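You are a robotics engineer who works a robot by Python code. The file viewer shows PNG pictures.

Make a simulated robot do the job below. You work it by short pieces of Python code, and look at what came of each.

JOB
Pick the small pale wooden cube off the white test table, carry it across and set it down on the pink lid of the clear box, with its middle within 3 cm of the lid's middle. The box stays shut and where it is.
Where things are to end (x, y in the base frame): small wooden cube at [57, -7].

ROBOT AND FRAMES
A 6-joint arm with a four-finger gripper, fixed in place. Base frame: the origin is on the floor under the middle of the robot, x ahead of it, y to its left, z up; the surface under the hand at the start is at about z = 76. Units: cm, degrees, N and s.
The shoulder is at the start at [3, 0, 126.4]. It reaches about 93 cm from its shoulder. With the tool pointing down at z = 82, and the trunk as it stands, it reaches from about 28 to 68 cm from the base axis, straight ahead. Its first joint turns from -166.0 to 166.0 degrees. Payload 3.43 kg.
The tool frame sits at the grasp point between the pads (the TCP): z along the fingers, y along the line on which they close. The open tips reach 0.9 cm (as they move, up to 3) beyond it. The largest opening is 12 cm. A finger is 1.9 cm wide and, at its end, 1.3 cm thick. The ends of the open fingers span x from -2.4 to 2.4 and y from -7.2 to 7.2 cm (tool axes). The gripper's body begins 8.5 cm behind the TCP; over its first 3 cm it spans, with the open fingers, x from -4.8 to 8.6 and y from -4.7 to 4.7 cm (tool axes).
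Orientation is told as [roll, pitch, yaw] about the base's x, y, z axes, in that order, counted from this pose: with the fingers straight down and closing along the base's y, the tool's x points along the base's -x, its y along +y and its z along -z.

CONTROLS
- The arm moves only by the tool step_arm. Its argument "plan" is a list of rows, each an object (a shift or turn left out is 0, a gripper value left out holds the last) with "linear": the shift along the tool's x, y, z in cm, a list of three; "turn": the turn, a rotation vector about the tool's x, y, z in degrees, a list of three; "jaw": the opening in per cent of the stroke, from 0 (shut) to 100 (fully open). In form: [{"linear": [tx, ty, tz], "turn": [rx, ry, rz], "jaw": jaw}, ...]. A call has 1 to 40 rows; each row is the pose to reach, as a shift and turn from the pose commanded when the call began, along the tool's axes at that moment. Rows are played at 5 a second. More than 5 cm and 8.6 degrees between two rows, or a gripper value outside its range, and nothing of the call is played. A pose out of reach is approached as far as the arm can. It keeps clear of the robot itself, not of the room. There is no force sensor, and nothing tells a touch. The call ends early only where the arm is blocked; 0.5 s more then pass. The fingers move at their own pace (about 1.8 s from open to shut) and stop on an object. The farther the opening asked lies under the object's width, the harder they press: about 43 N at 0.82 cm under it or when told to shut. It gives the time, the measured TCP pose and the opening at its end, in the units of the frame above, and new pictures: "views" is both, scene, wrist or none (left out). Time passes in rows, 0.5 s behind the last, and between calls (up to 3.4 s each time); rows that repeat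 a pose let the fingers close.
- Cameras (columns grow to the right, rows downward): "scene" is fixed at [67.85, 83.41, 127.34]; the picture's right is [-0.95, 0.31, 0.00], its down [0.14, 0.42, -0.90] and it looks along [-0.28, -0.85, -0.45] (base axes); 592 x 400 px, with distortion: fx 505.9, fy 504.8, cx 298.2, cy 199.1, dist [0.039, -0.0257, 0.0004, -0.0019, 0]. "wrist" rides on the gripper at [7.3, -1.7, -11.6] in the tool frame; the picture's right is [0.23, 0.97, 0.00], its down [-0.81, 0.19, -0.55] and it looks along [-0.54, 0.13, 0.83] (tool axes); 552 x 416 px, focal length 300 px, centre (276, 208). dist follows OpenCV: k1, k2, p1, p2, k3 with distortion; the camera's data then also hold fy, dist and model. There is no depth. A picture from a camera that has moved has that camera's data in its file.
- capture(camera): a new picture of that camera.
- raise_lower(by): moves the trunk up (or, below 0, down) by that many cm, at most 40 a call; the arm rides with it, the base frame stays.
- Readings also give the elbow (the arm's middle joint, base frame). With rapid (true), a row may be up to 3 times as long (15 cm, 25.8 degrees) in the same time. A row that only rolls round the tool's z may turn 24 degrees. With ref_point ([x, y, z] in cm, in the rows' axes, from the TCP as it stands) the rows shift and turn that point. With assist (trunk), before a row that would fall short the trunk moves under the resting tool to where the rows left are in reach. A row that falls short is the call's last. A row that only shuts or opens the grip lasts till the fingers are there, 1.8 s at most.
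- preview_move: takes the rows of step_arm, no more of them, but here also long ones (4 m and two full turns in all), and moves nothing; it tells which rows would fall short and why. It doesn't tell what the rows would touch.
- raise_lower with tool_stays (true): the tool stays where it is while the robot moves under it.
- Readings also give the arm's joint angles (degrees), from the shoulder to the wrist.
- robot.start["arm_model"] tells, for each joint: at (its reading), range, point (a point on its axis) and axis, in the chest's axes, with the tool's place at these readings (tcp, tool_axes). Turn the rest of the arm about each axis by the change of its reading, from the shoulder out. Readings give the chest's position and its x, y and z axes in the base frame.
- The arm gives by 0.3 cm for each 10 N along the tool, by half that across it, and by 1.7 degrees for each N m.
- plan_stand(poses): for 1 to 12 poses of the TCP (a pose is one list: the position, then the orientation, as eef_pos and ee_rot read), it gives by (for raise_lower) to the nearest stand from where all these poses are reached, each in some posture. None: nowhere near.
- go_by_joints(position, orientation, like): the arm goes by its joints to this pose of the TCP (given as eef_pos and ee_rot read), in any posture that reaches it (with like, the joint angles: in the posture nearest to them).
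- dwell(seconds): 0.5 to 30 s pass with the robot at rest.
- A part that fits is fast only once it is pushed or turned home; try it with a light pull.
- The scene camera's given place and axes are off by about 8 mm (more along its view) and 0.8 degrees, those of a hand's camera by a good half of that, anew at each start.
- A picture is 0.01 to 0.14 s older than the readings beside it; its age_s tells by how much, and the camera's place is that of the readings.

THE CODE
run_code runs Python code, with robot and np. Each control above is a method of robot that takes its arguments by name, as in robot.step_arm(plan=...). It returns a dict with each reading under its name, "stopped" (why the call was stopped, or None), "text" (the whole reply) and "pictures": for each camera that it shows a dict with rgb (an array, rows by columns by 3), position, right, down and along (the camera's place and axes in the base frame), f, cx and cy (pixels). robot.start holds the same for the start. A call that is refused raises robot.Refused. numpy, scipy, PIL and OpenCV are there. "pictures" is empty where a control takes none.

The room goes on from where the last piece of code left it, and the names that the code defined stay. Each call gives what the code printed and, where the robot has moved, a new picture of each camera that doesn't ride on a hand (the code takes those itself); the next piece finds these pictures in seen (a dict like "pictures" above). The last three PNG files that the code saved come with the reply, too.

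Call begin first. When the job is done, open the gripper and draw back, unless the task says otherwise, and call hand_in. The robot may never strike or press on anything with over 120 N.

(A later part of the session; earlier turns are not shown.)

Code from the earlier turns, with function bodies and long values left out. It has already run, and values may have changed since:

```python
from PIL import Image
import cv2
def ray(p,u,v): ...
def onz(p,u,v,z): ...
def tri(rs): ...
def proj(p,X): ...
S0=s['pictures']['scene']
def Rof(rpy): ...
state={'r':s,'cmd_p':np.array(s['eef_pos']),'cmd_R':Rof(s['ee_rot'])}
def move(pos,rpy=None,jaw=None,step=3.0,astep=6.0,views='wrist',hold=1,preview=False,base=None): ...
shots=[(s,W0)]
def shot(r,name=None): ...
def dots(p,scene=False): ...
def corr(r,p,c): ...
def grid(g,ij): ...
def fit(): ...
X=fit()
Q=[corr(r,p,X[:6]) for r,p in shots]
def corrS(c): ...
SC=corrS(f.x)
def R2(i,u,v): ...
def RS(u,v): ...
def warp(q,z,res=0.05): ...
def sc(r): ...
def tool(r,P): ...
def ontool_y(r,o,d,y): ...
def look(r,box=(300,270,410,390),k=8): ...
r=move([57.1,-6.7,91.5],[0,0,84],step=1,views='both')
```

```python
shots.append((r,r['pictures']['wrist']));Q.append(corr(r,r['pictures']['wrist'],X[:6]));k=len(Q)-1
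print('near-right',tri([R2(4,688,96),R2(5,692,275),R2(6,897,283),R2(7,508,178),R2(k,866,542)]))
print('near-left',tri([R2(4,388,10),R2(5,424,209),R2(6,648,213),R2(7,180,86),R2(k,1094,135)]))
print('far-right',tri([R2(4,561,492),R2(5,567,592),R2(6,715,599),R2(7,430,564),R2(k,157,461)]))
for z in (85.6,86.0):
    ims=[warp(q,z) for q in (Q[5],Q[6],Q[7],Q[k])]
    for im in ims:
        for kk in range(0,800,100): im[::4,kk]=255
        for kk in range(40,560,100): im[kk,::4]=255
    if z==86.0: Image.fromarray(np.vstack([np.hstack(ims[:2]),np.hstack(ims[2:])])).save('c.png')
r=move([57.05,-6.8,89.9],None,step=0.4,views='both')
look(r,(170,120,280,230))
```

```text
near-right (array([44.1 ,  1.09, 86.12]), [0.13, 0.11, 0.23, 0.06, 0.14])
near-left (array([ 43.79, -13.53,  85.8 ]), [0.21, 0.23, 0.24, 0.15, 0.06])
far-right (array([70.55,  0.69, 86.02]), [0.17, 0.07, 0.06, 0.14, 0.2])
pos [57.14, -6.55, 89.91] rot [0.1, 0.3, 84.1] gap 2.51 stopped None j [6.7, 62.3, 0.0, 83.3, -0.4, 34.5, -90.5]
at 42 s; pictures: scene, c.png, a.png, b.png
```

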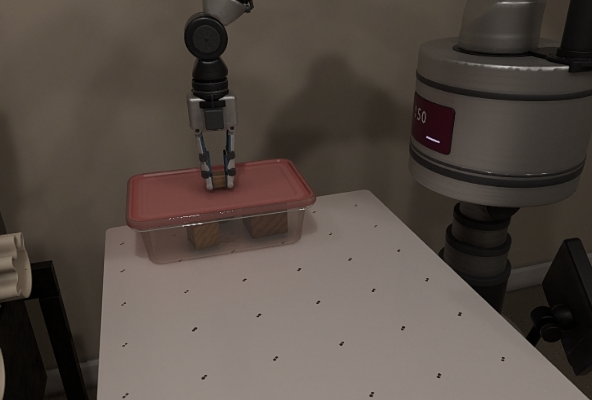

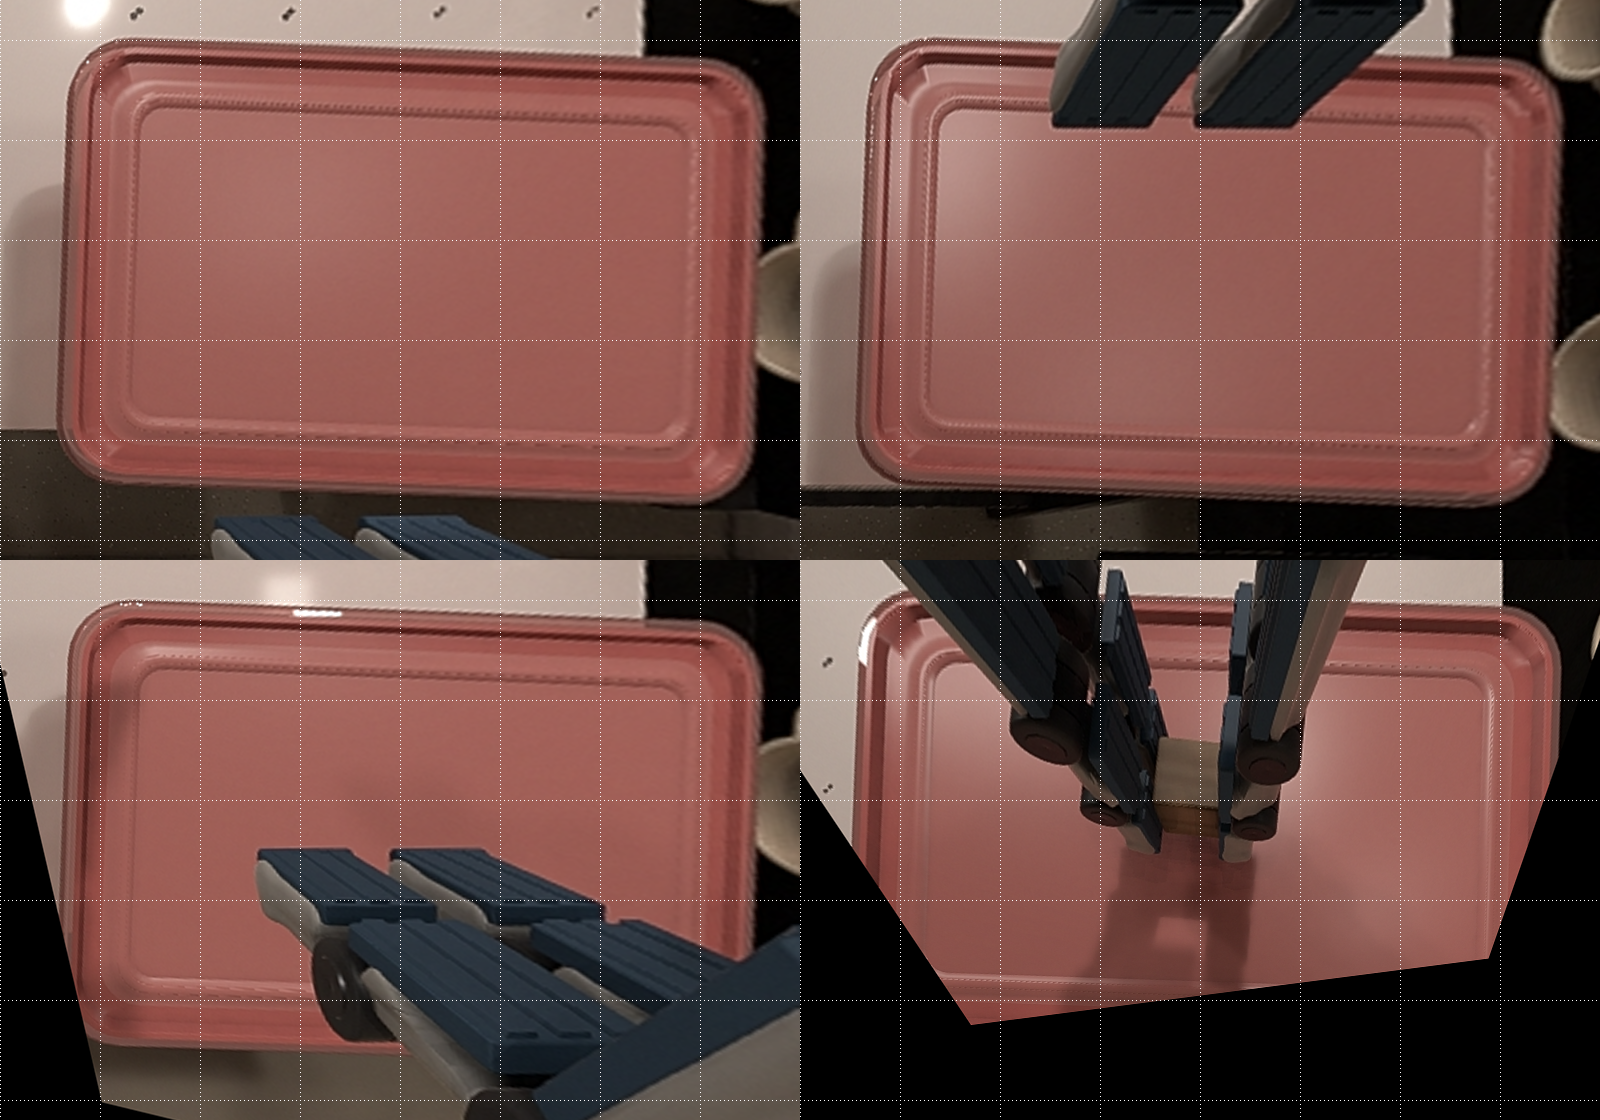

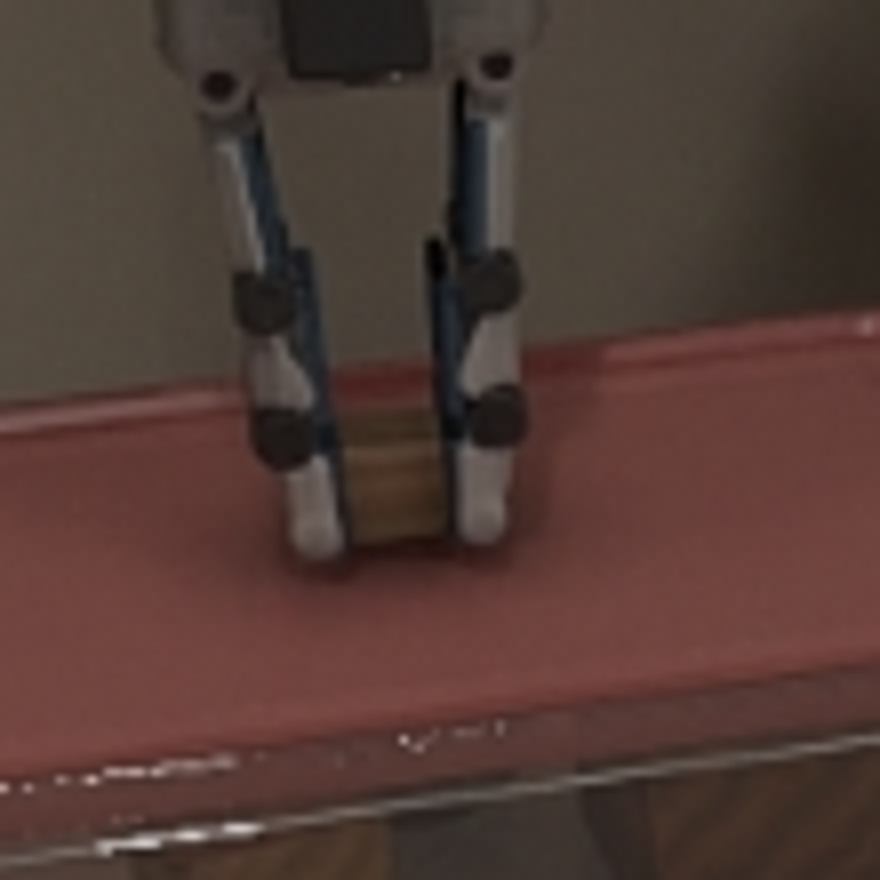

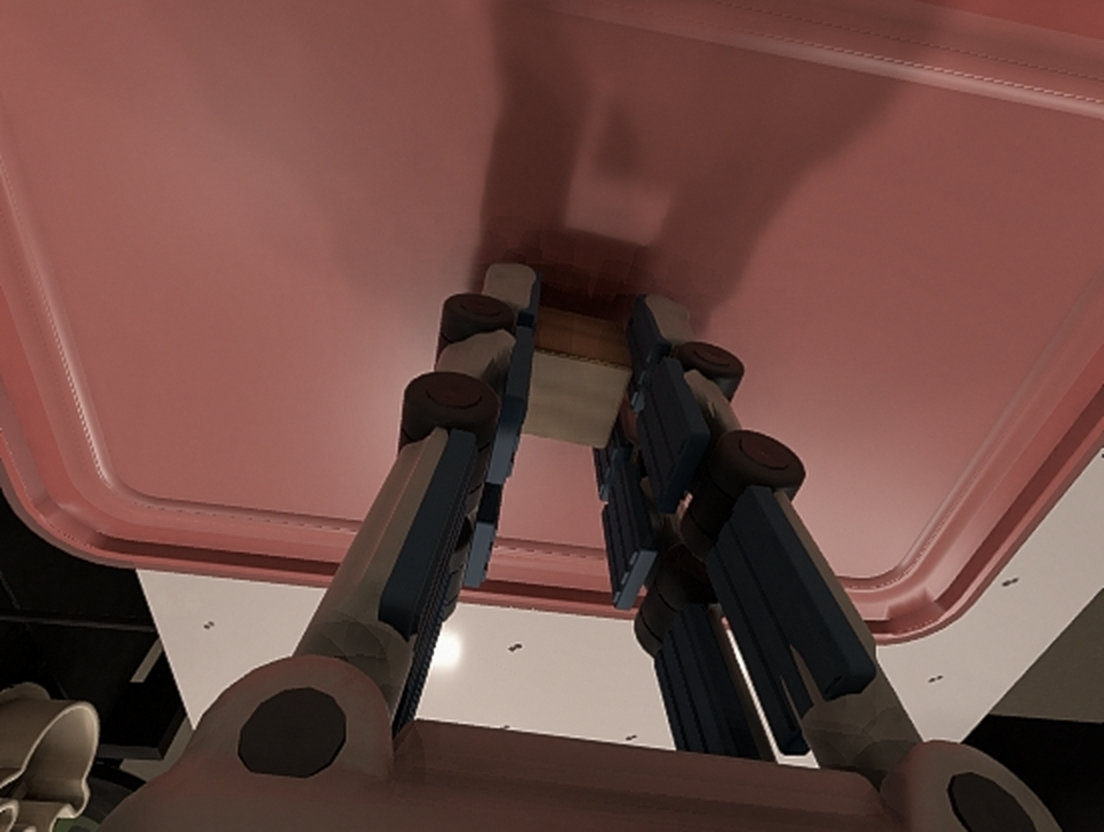

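```python
ims=[];steps=[]
for i in range(4):
    z0=r['eef_pos'][2]
    r=robot.step_arm(plan=[{'linear':[0,0,0.2]}]*2,views='both');state['r']=r;steps.append(r)
    print(r['eef_pos'],r['ee_rot'],r['finger_gap'],r['stopped'],round(z0-r['eef_pos'][2],2))
    a=np.array(Image.fromarray(r['pictures']['scene']['rgb'][160:200,200:240]).resize((400,400),Image.BICUBIC))
    b=np.array(Image.fromarray(r['pictures']['wrist']['rgb'][100:233,225:358]).resize((400,400),Image.BICUBIC))
    ims.append(np.vstack([a,b]))
    if z0-r['eef_pos'][2]<0.1: break
Image.fromarray(np.clip(np.hstack(ims)*1.6,0,255).astype('uint8')).save('a.png')
```

```text
[57.09, -6.54, 89.62] [0.1, 0.3, 84.1] 2.51 None 0.29
[57.18, -6.67, 89.57] [0.1, 0.2, 84.1] 2.51 None 0.05
at 43 s; pictures: scene, a.png
```

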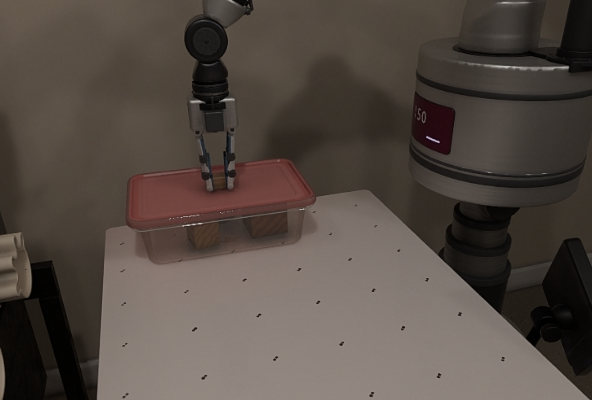

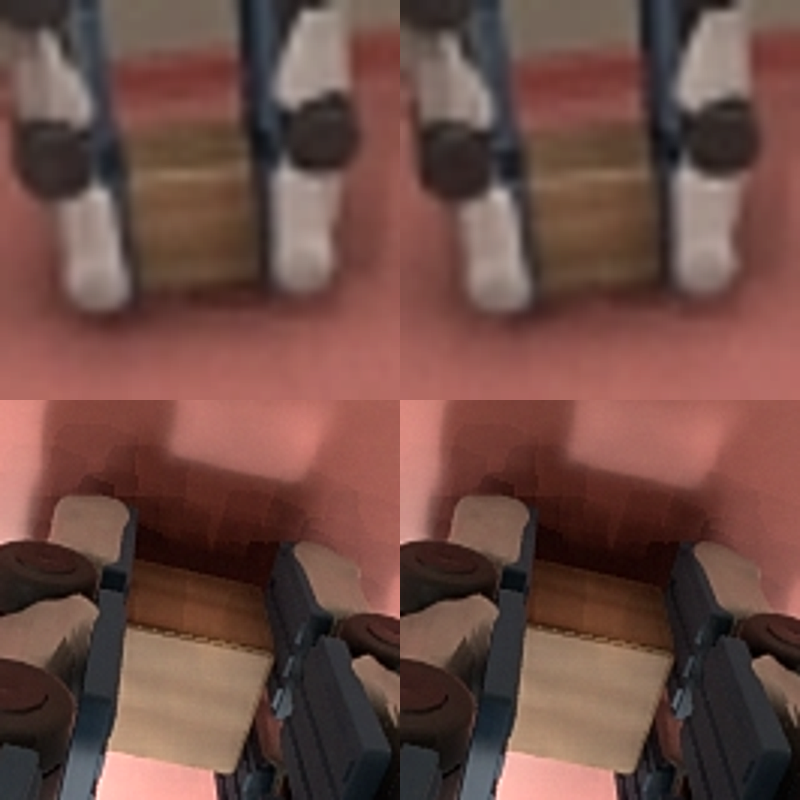

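```python
for i in range(2):
    z0=r['eef_pos'][2]
    r=robot.step_arm(plan=[{'linear':[0,0,0.2]}]*2,views='both');state['r']=r;steps.append(r)
    print(r['eef_pos'],r['ee_rot'],r['finger_gap'],r['stopped'],round(z0-r['eef_pos'][2],2),r['joint angles'])
    a=np.array(Image.fromarray(r['pictures']['scene']['rgb'][160:200,200:240]).resize((400,400),Image.BICUBIC))
    b=np.array(Image.fromarray(r['pictures']['wrist']['rgb'][100:233,225:358]).resize((400,400),Image.BICUBIC))
    ims.append(np.vstack([a,b]))
Image.fromarray(np.clip(np.hstack(ims)*1.6,0,255).astype('uint8')).save('a.png')
def shift(a,b,box):
    A=cv2.cvtColor(a,cv2.COLOR_RGB2GRAY)[box[1]:box[3],box[0]:box[2]].astype('f');B=cv2.cvtColor(b,cv2.COLOR_RGB2GRAY)[box[1]:box[3],box[0]:box[2]].astype('f')
    return cv2.findTransformECC(A,B,np.eye(2,3,dtype='f'),cv2.MOTION_TRANSLATION)[1][:,2]
for a,b in zip(steps,steps[1:]):
    print('lid corner in wrist',shift(a['pictures']['wrist']['rgb'],b['pictures']['wrist']['rgb'],(10,230,80,295)),'hand in scene',shift(a['pictures']['scene']['rgb'],b['pictures']['scene']['rgb'],(185,90,240,135)))
```

```text
[57.05, -6.61, 89.5] [0.0, 0.2, 84.1] 2.51 None 0.07 [6.9, 62.9, 0.0, 83.0, -0.4, 34.1, -90.8]
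[57.07, -6.62, 89.49] [0.0, 0.2, 84.3] 2.51 None 0.01 [6.9, 63.0, 0.0, 82.9, -0.2, 34.1, -90.9]
lid corner in wrist [-0.47  2.25] hand in scene [0.19 0.37]
lid corner in wrist [0.15 0.39] hand in scene [0.16 0.4 ]
lid corner in wrist [ 0.38 -0.17] hand in scene [-0.04 -0.03]
at 44 s; pictures: scene, a.png
```

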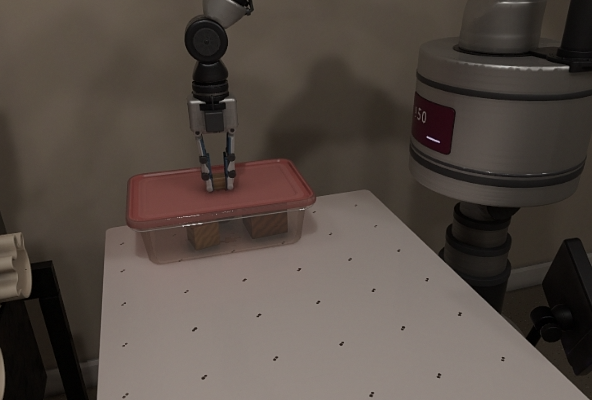

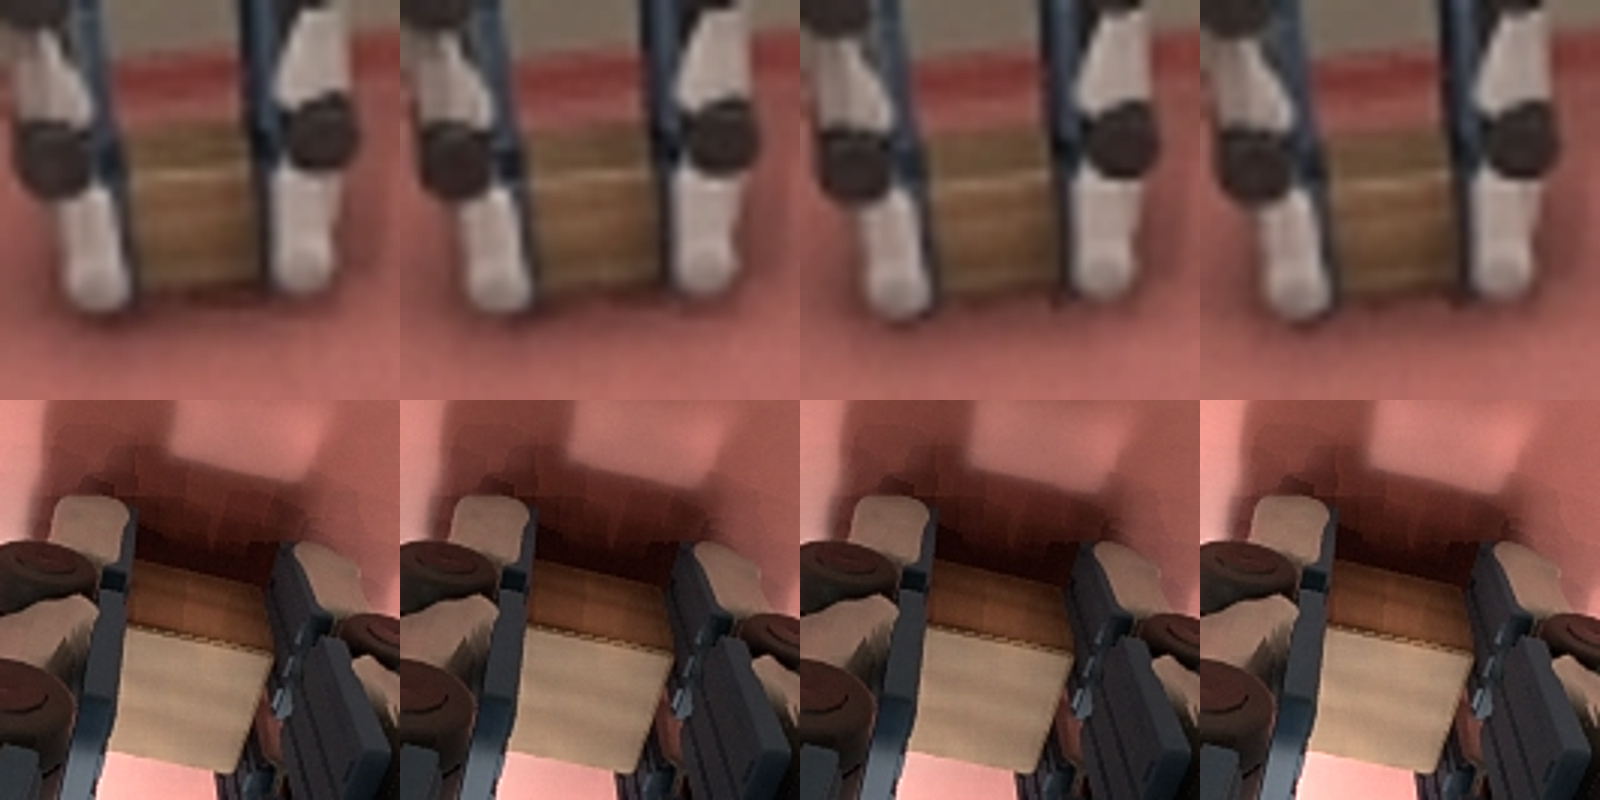

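```python
r=robot.step_arm(plan=[{'linear':[0,0,-0.3]}]*2+[{'linear':[0,0,-0.3],'jaw':j} for j in (22,28,38,50,50)],views='both');state['r']=r
print(r['eef_pos'],r['finger_gap'],r['stopped'])
Image.fromarray(r['pictures']['wrist']['rgb']).resize((1104,832),Image.LANCZOS).save('c.png')
assert r['finger_gap']>5
r=move(np.array(r['eef_pos'])+[0,0,12],None,step=1.5,views='none')
r=move([55,-8,106],[0,0,70],jaw=100,views='both',hold=4)
look(r,(115,110,325,275),6)
```

```text
[57.22, -6.64, 89.34] 5.97 None
pos [57.13, -6.55, 101.24] rot [0.0, 0.2, 84.3] gap 5.97 stopped None j [6.9, 48.7, 0.0, 87.0, -0.1, 44.1, -91.0]
pos [54.78, -8.08, 106.04] rot [-0.1, 0.0, 69.9] gap 11.94 stopped None j [9.0, 41.3, 0.0, 91.7, 0.1, 46.9, -78.9]
at 50 s; pictures: scene, c.png, a.png, b.png
```

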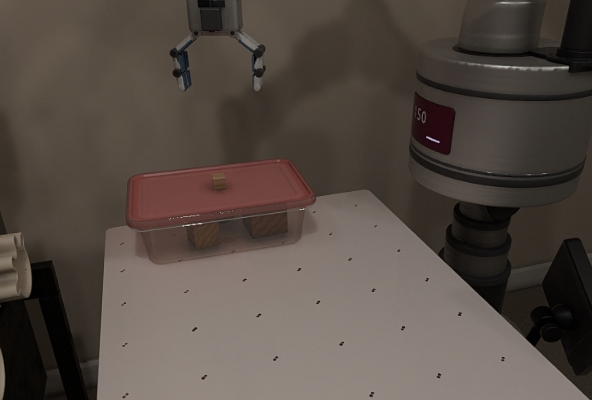

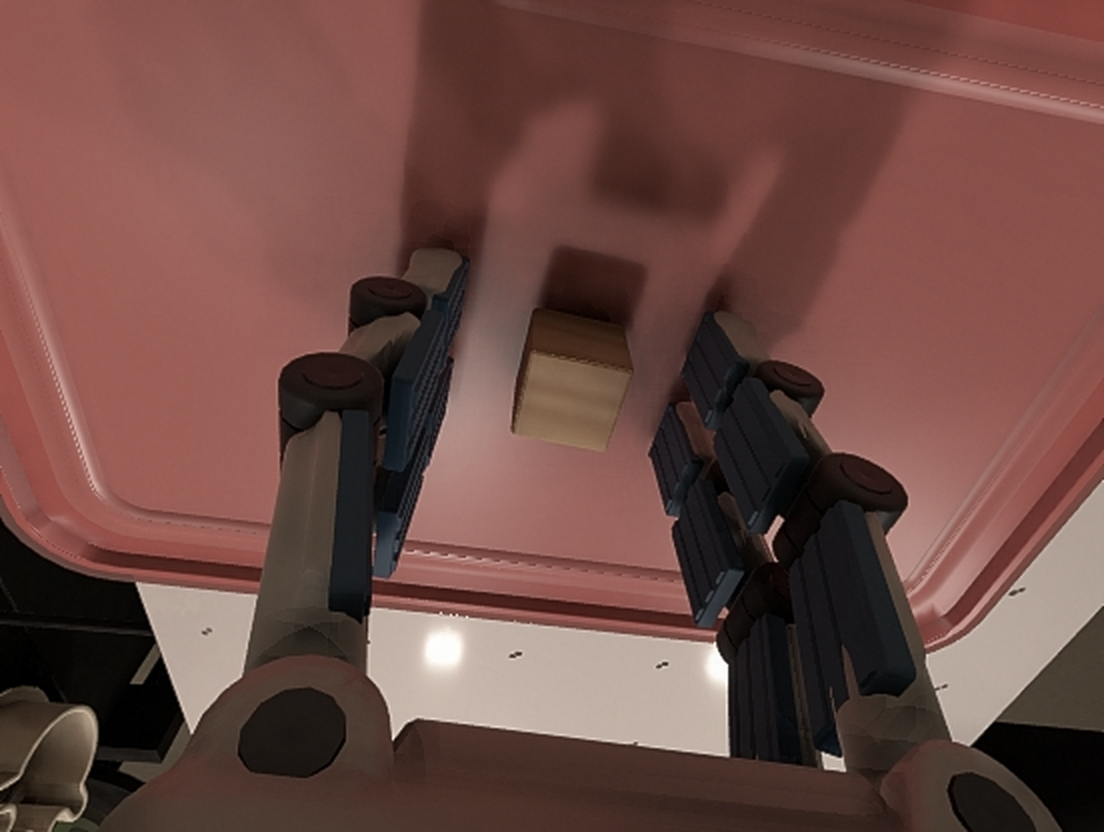

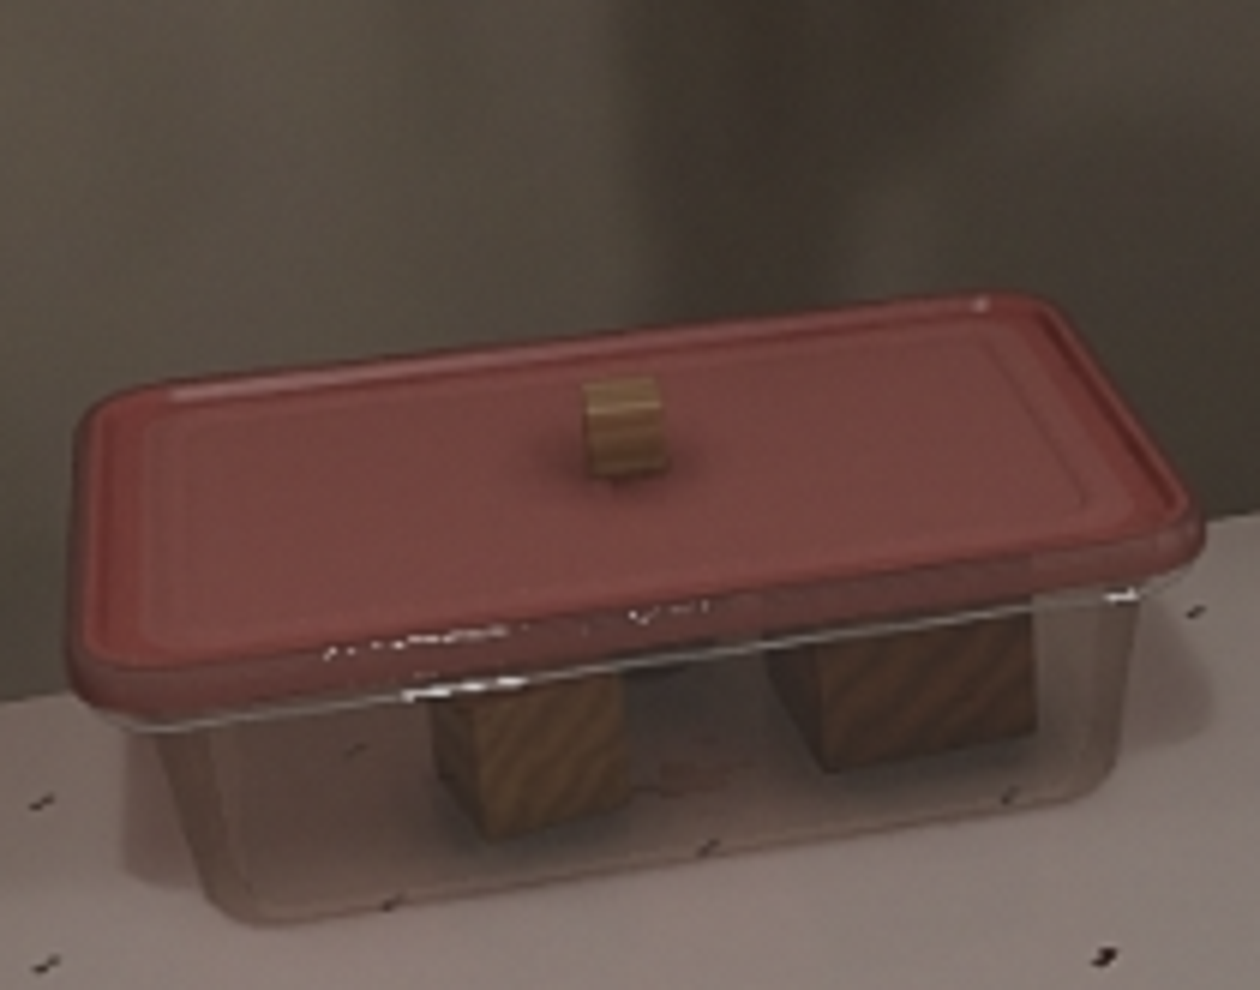

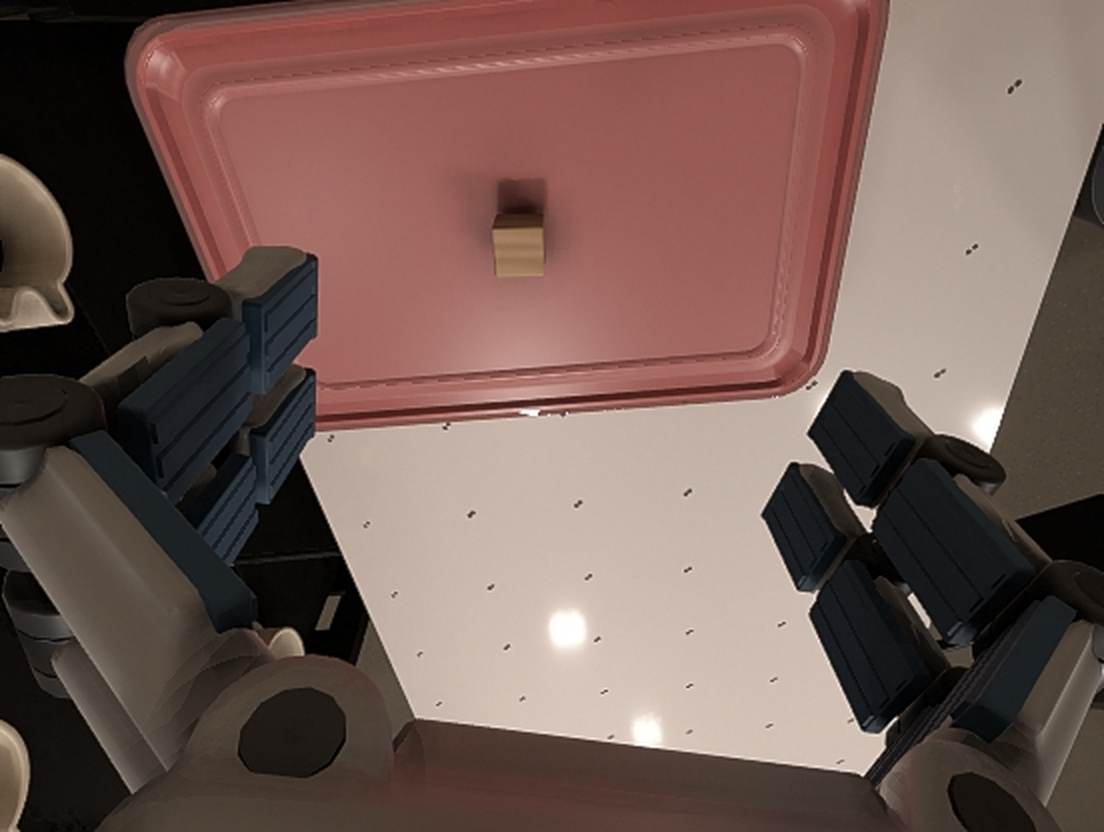

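```python
q=corr(r,r['pictures']['wrist'],X[:6])
c=tri([ray(q,519/2-.25,252/2-.25),ray(SC,115+623/6-.5,110+392/6-.5)]);print('cube top',c)
mid=(onz(q,222/2,101/2,86.1)+onz(q,765/2,346/2,86.1))/2;print('lid mid',mid,'dist',np.linalg.norm(mid[:2]-c[0][:2]))
print('box shift px',shift(S0['rgb'],r['pictures']['scene']['rgb'],(120,200,260,270)))
```

```text
cube top (array([57.18, -6.54, 88.63]), [0.02, 0.02])
lid mid [57.06 -6.47 86.1 ] dist 0.1298940215920876
box shift px [-0.06 -0.01]
at 50 s; pictures: none, as the robot has not moved
```

Request:
hand_in()

```text
Handed in.
```

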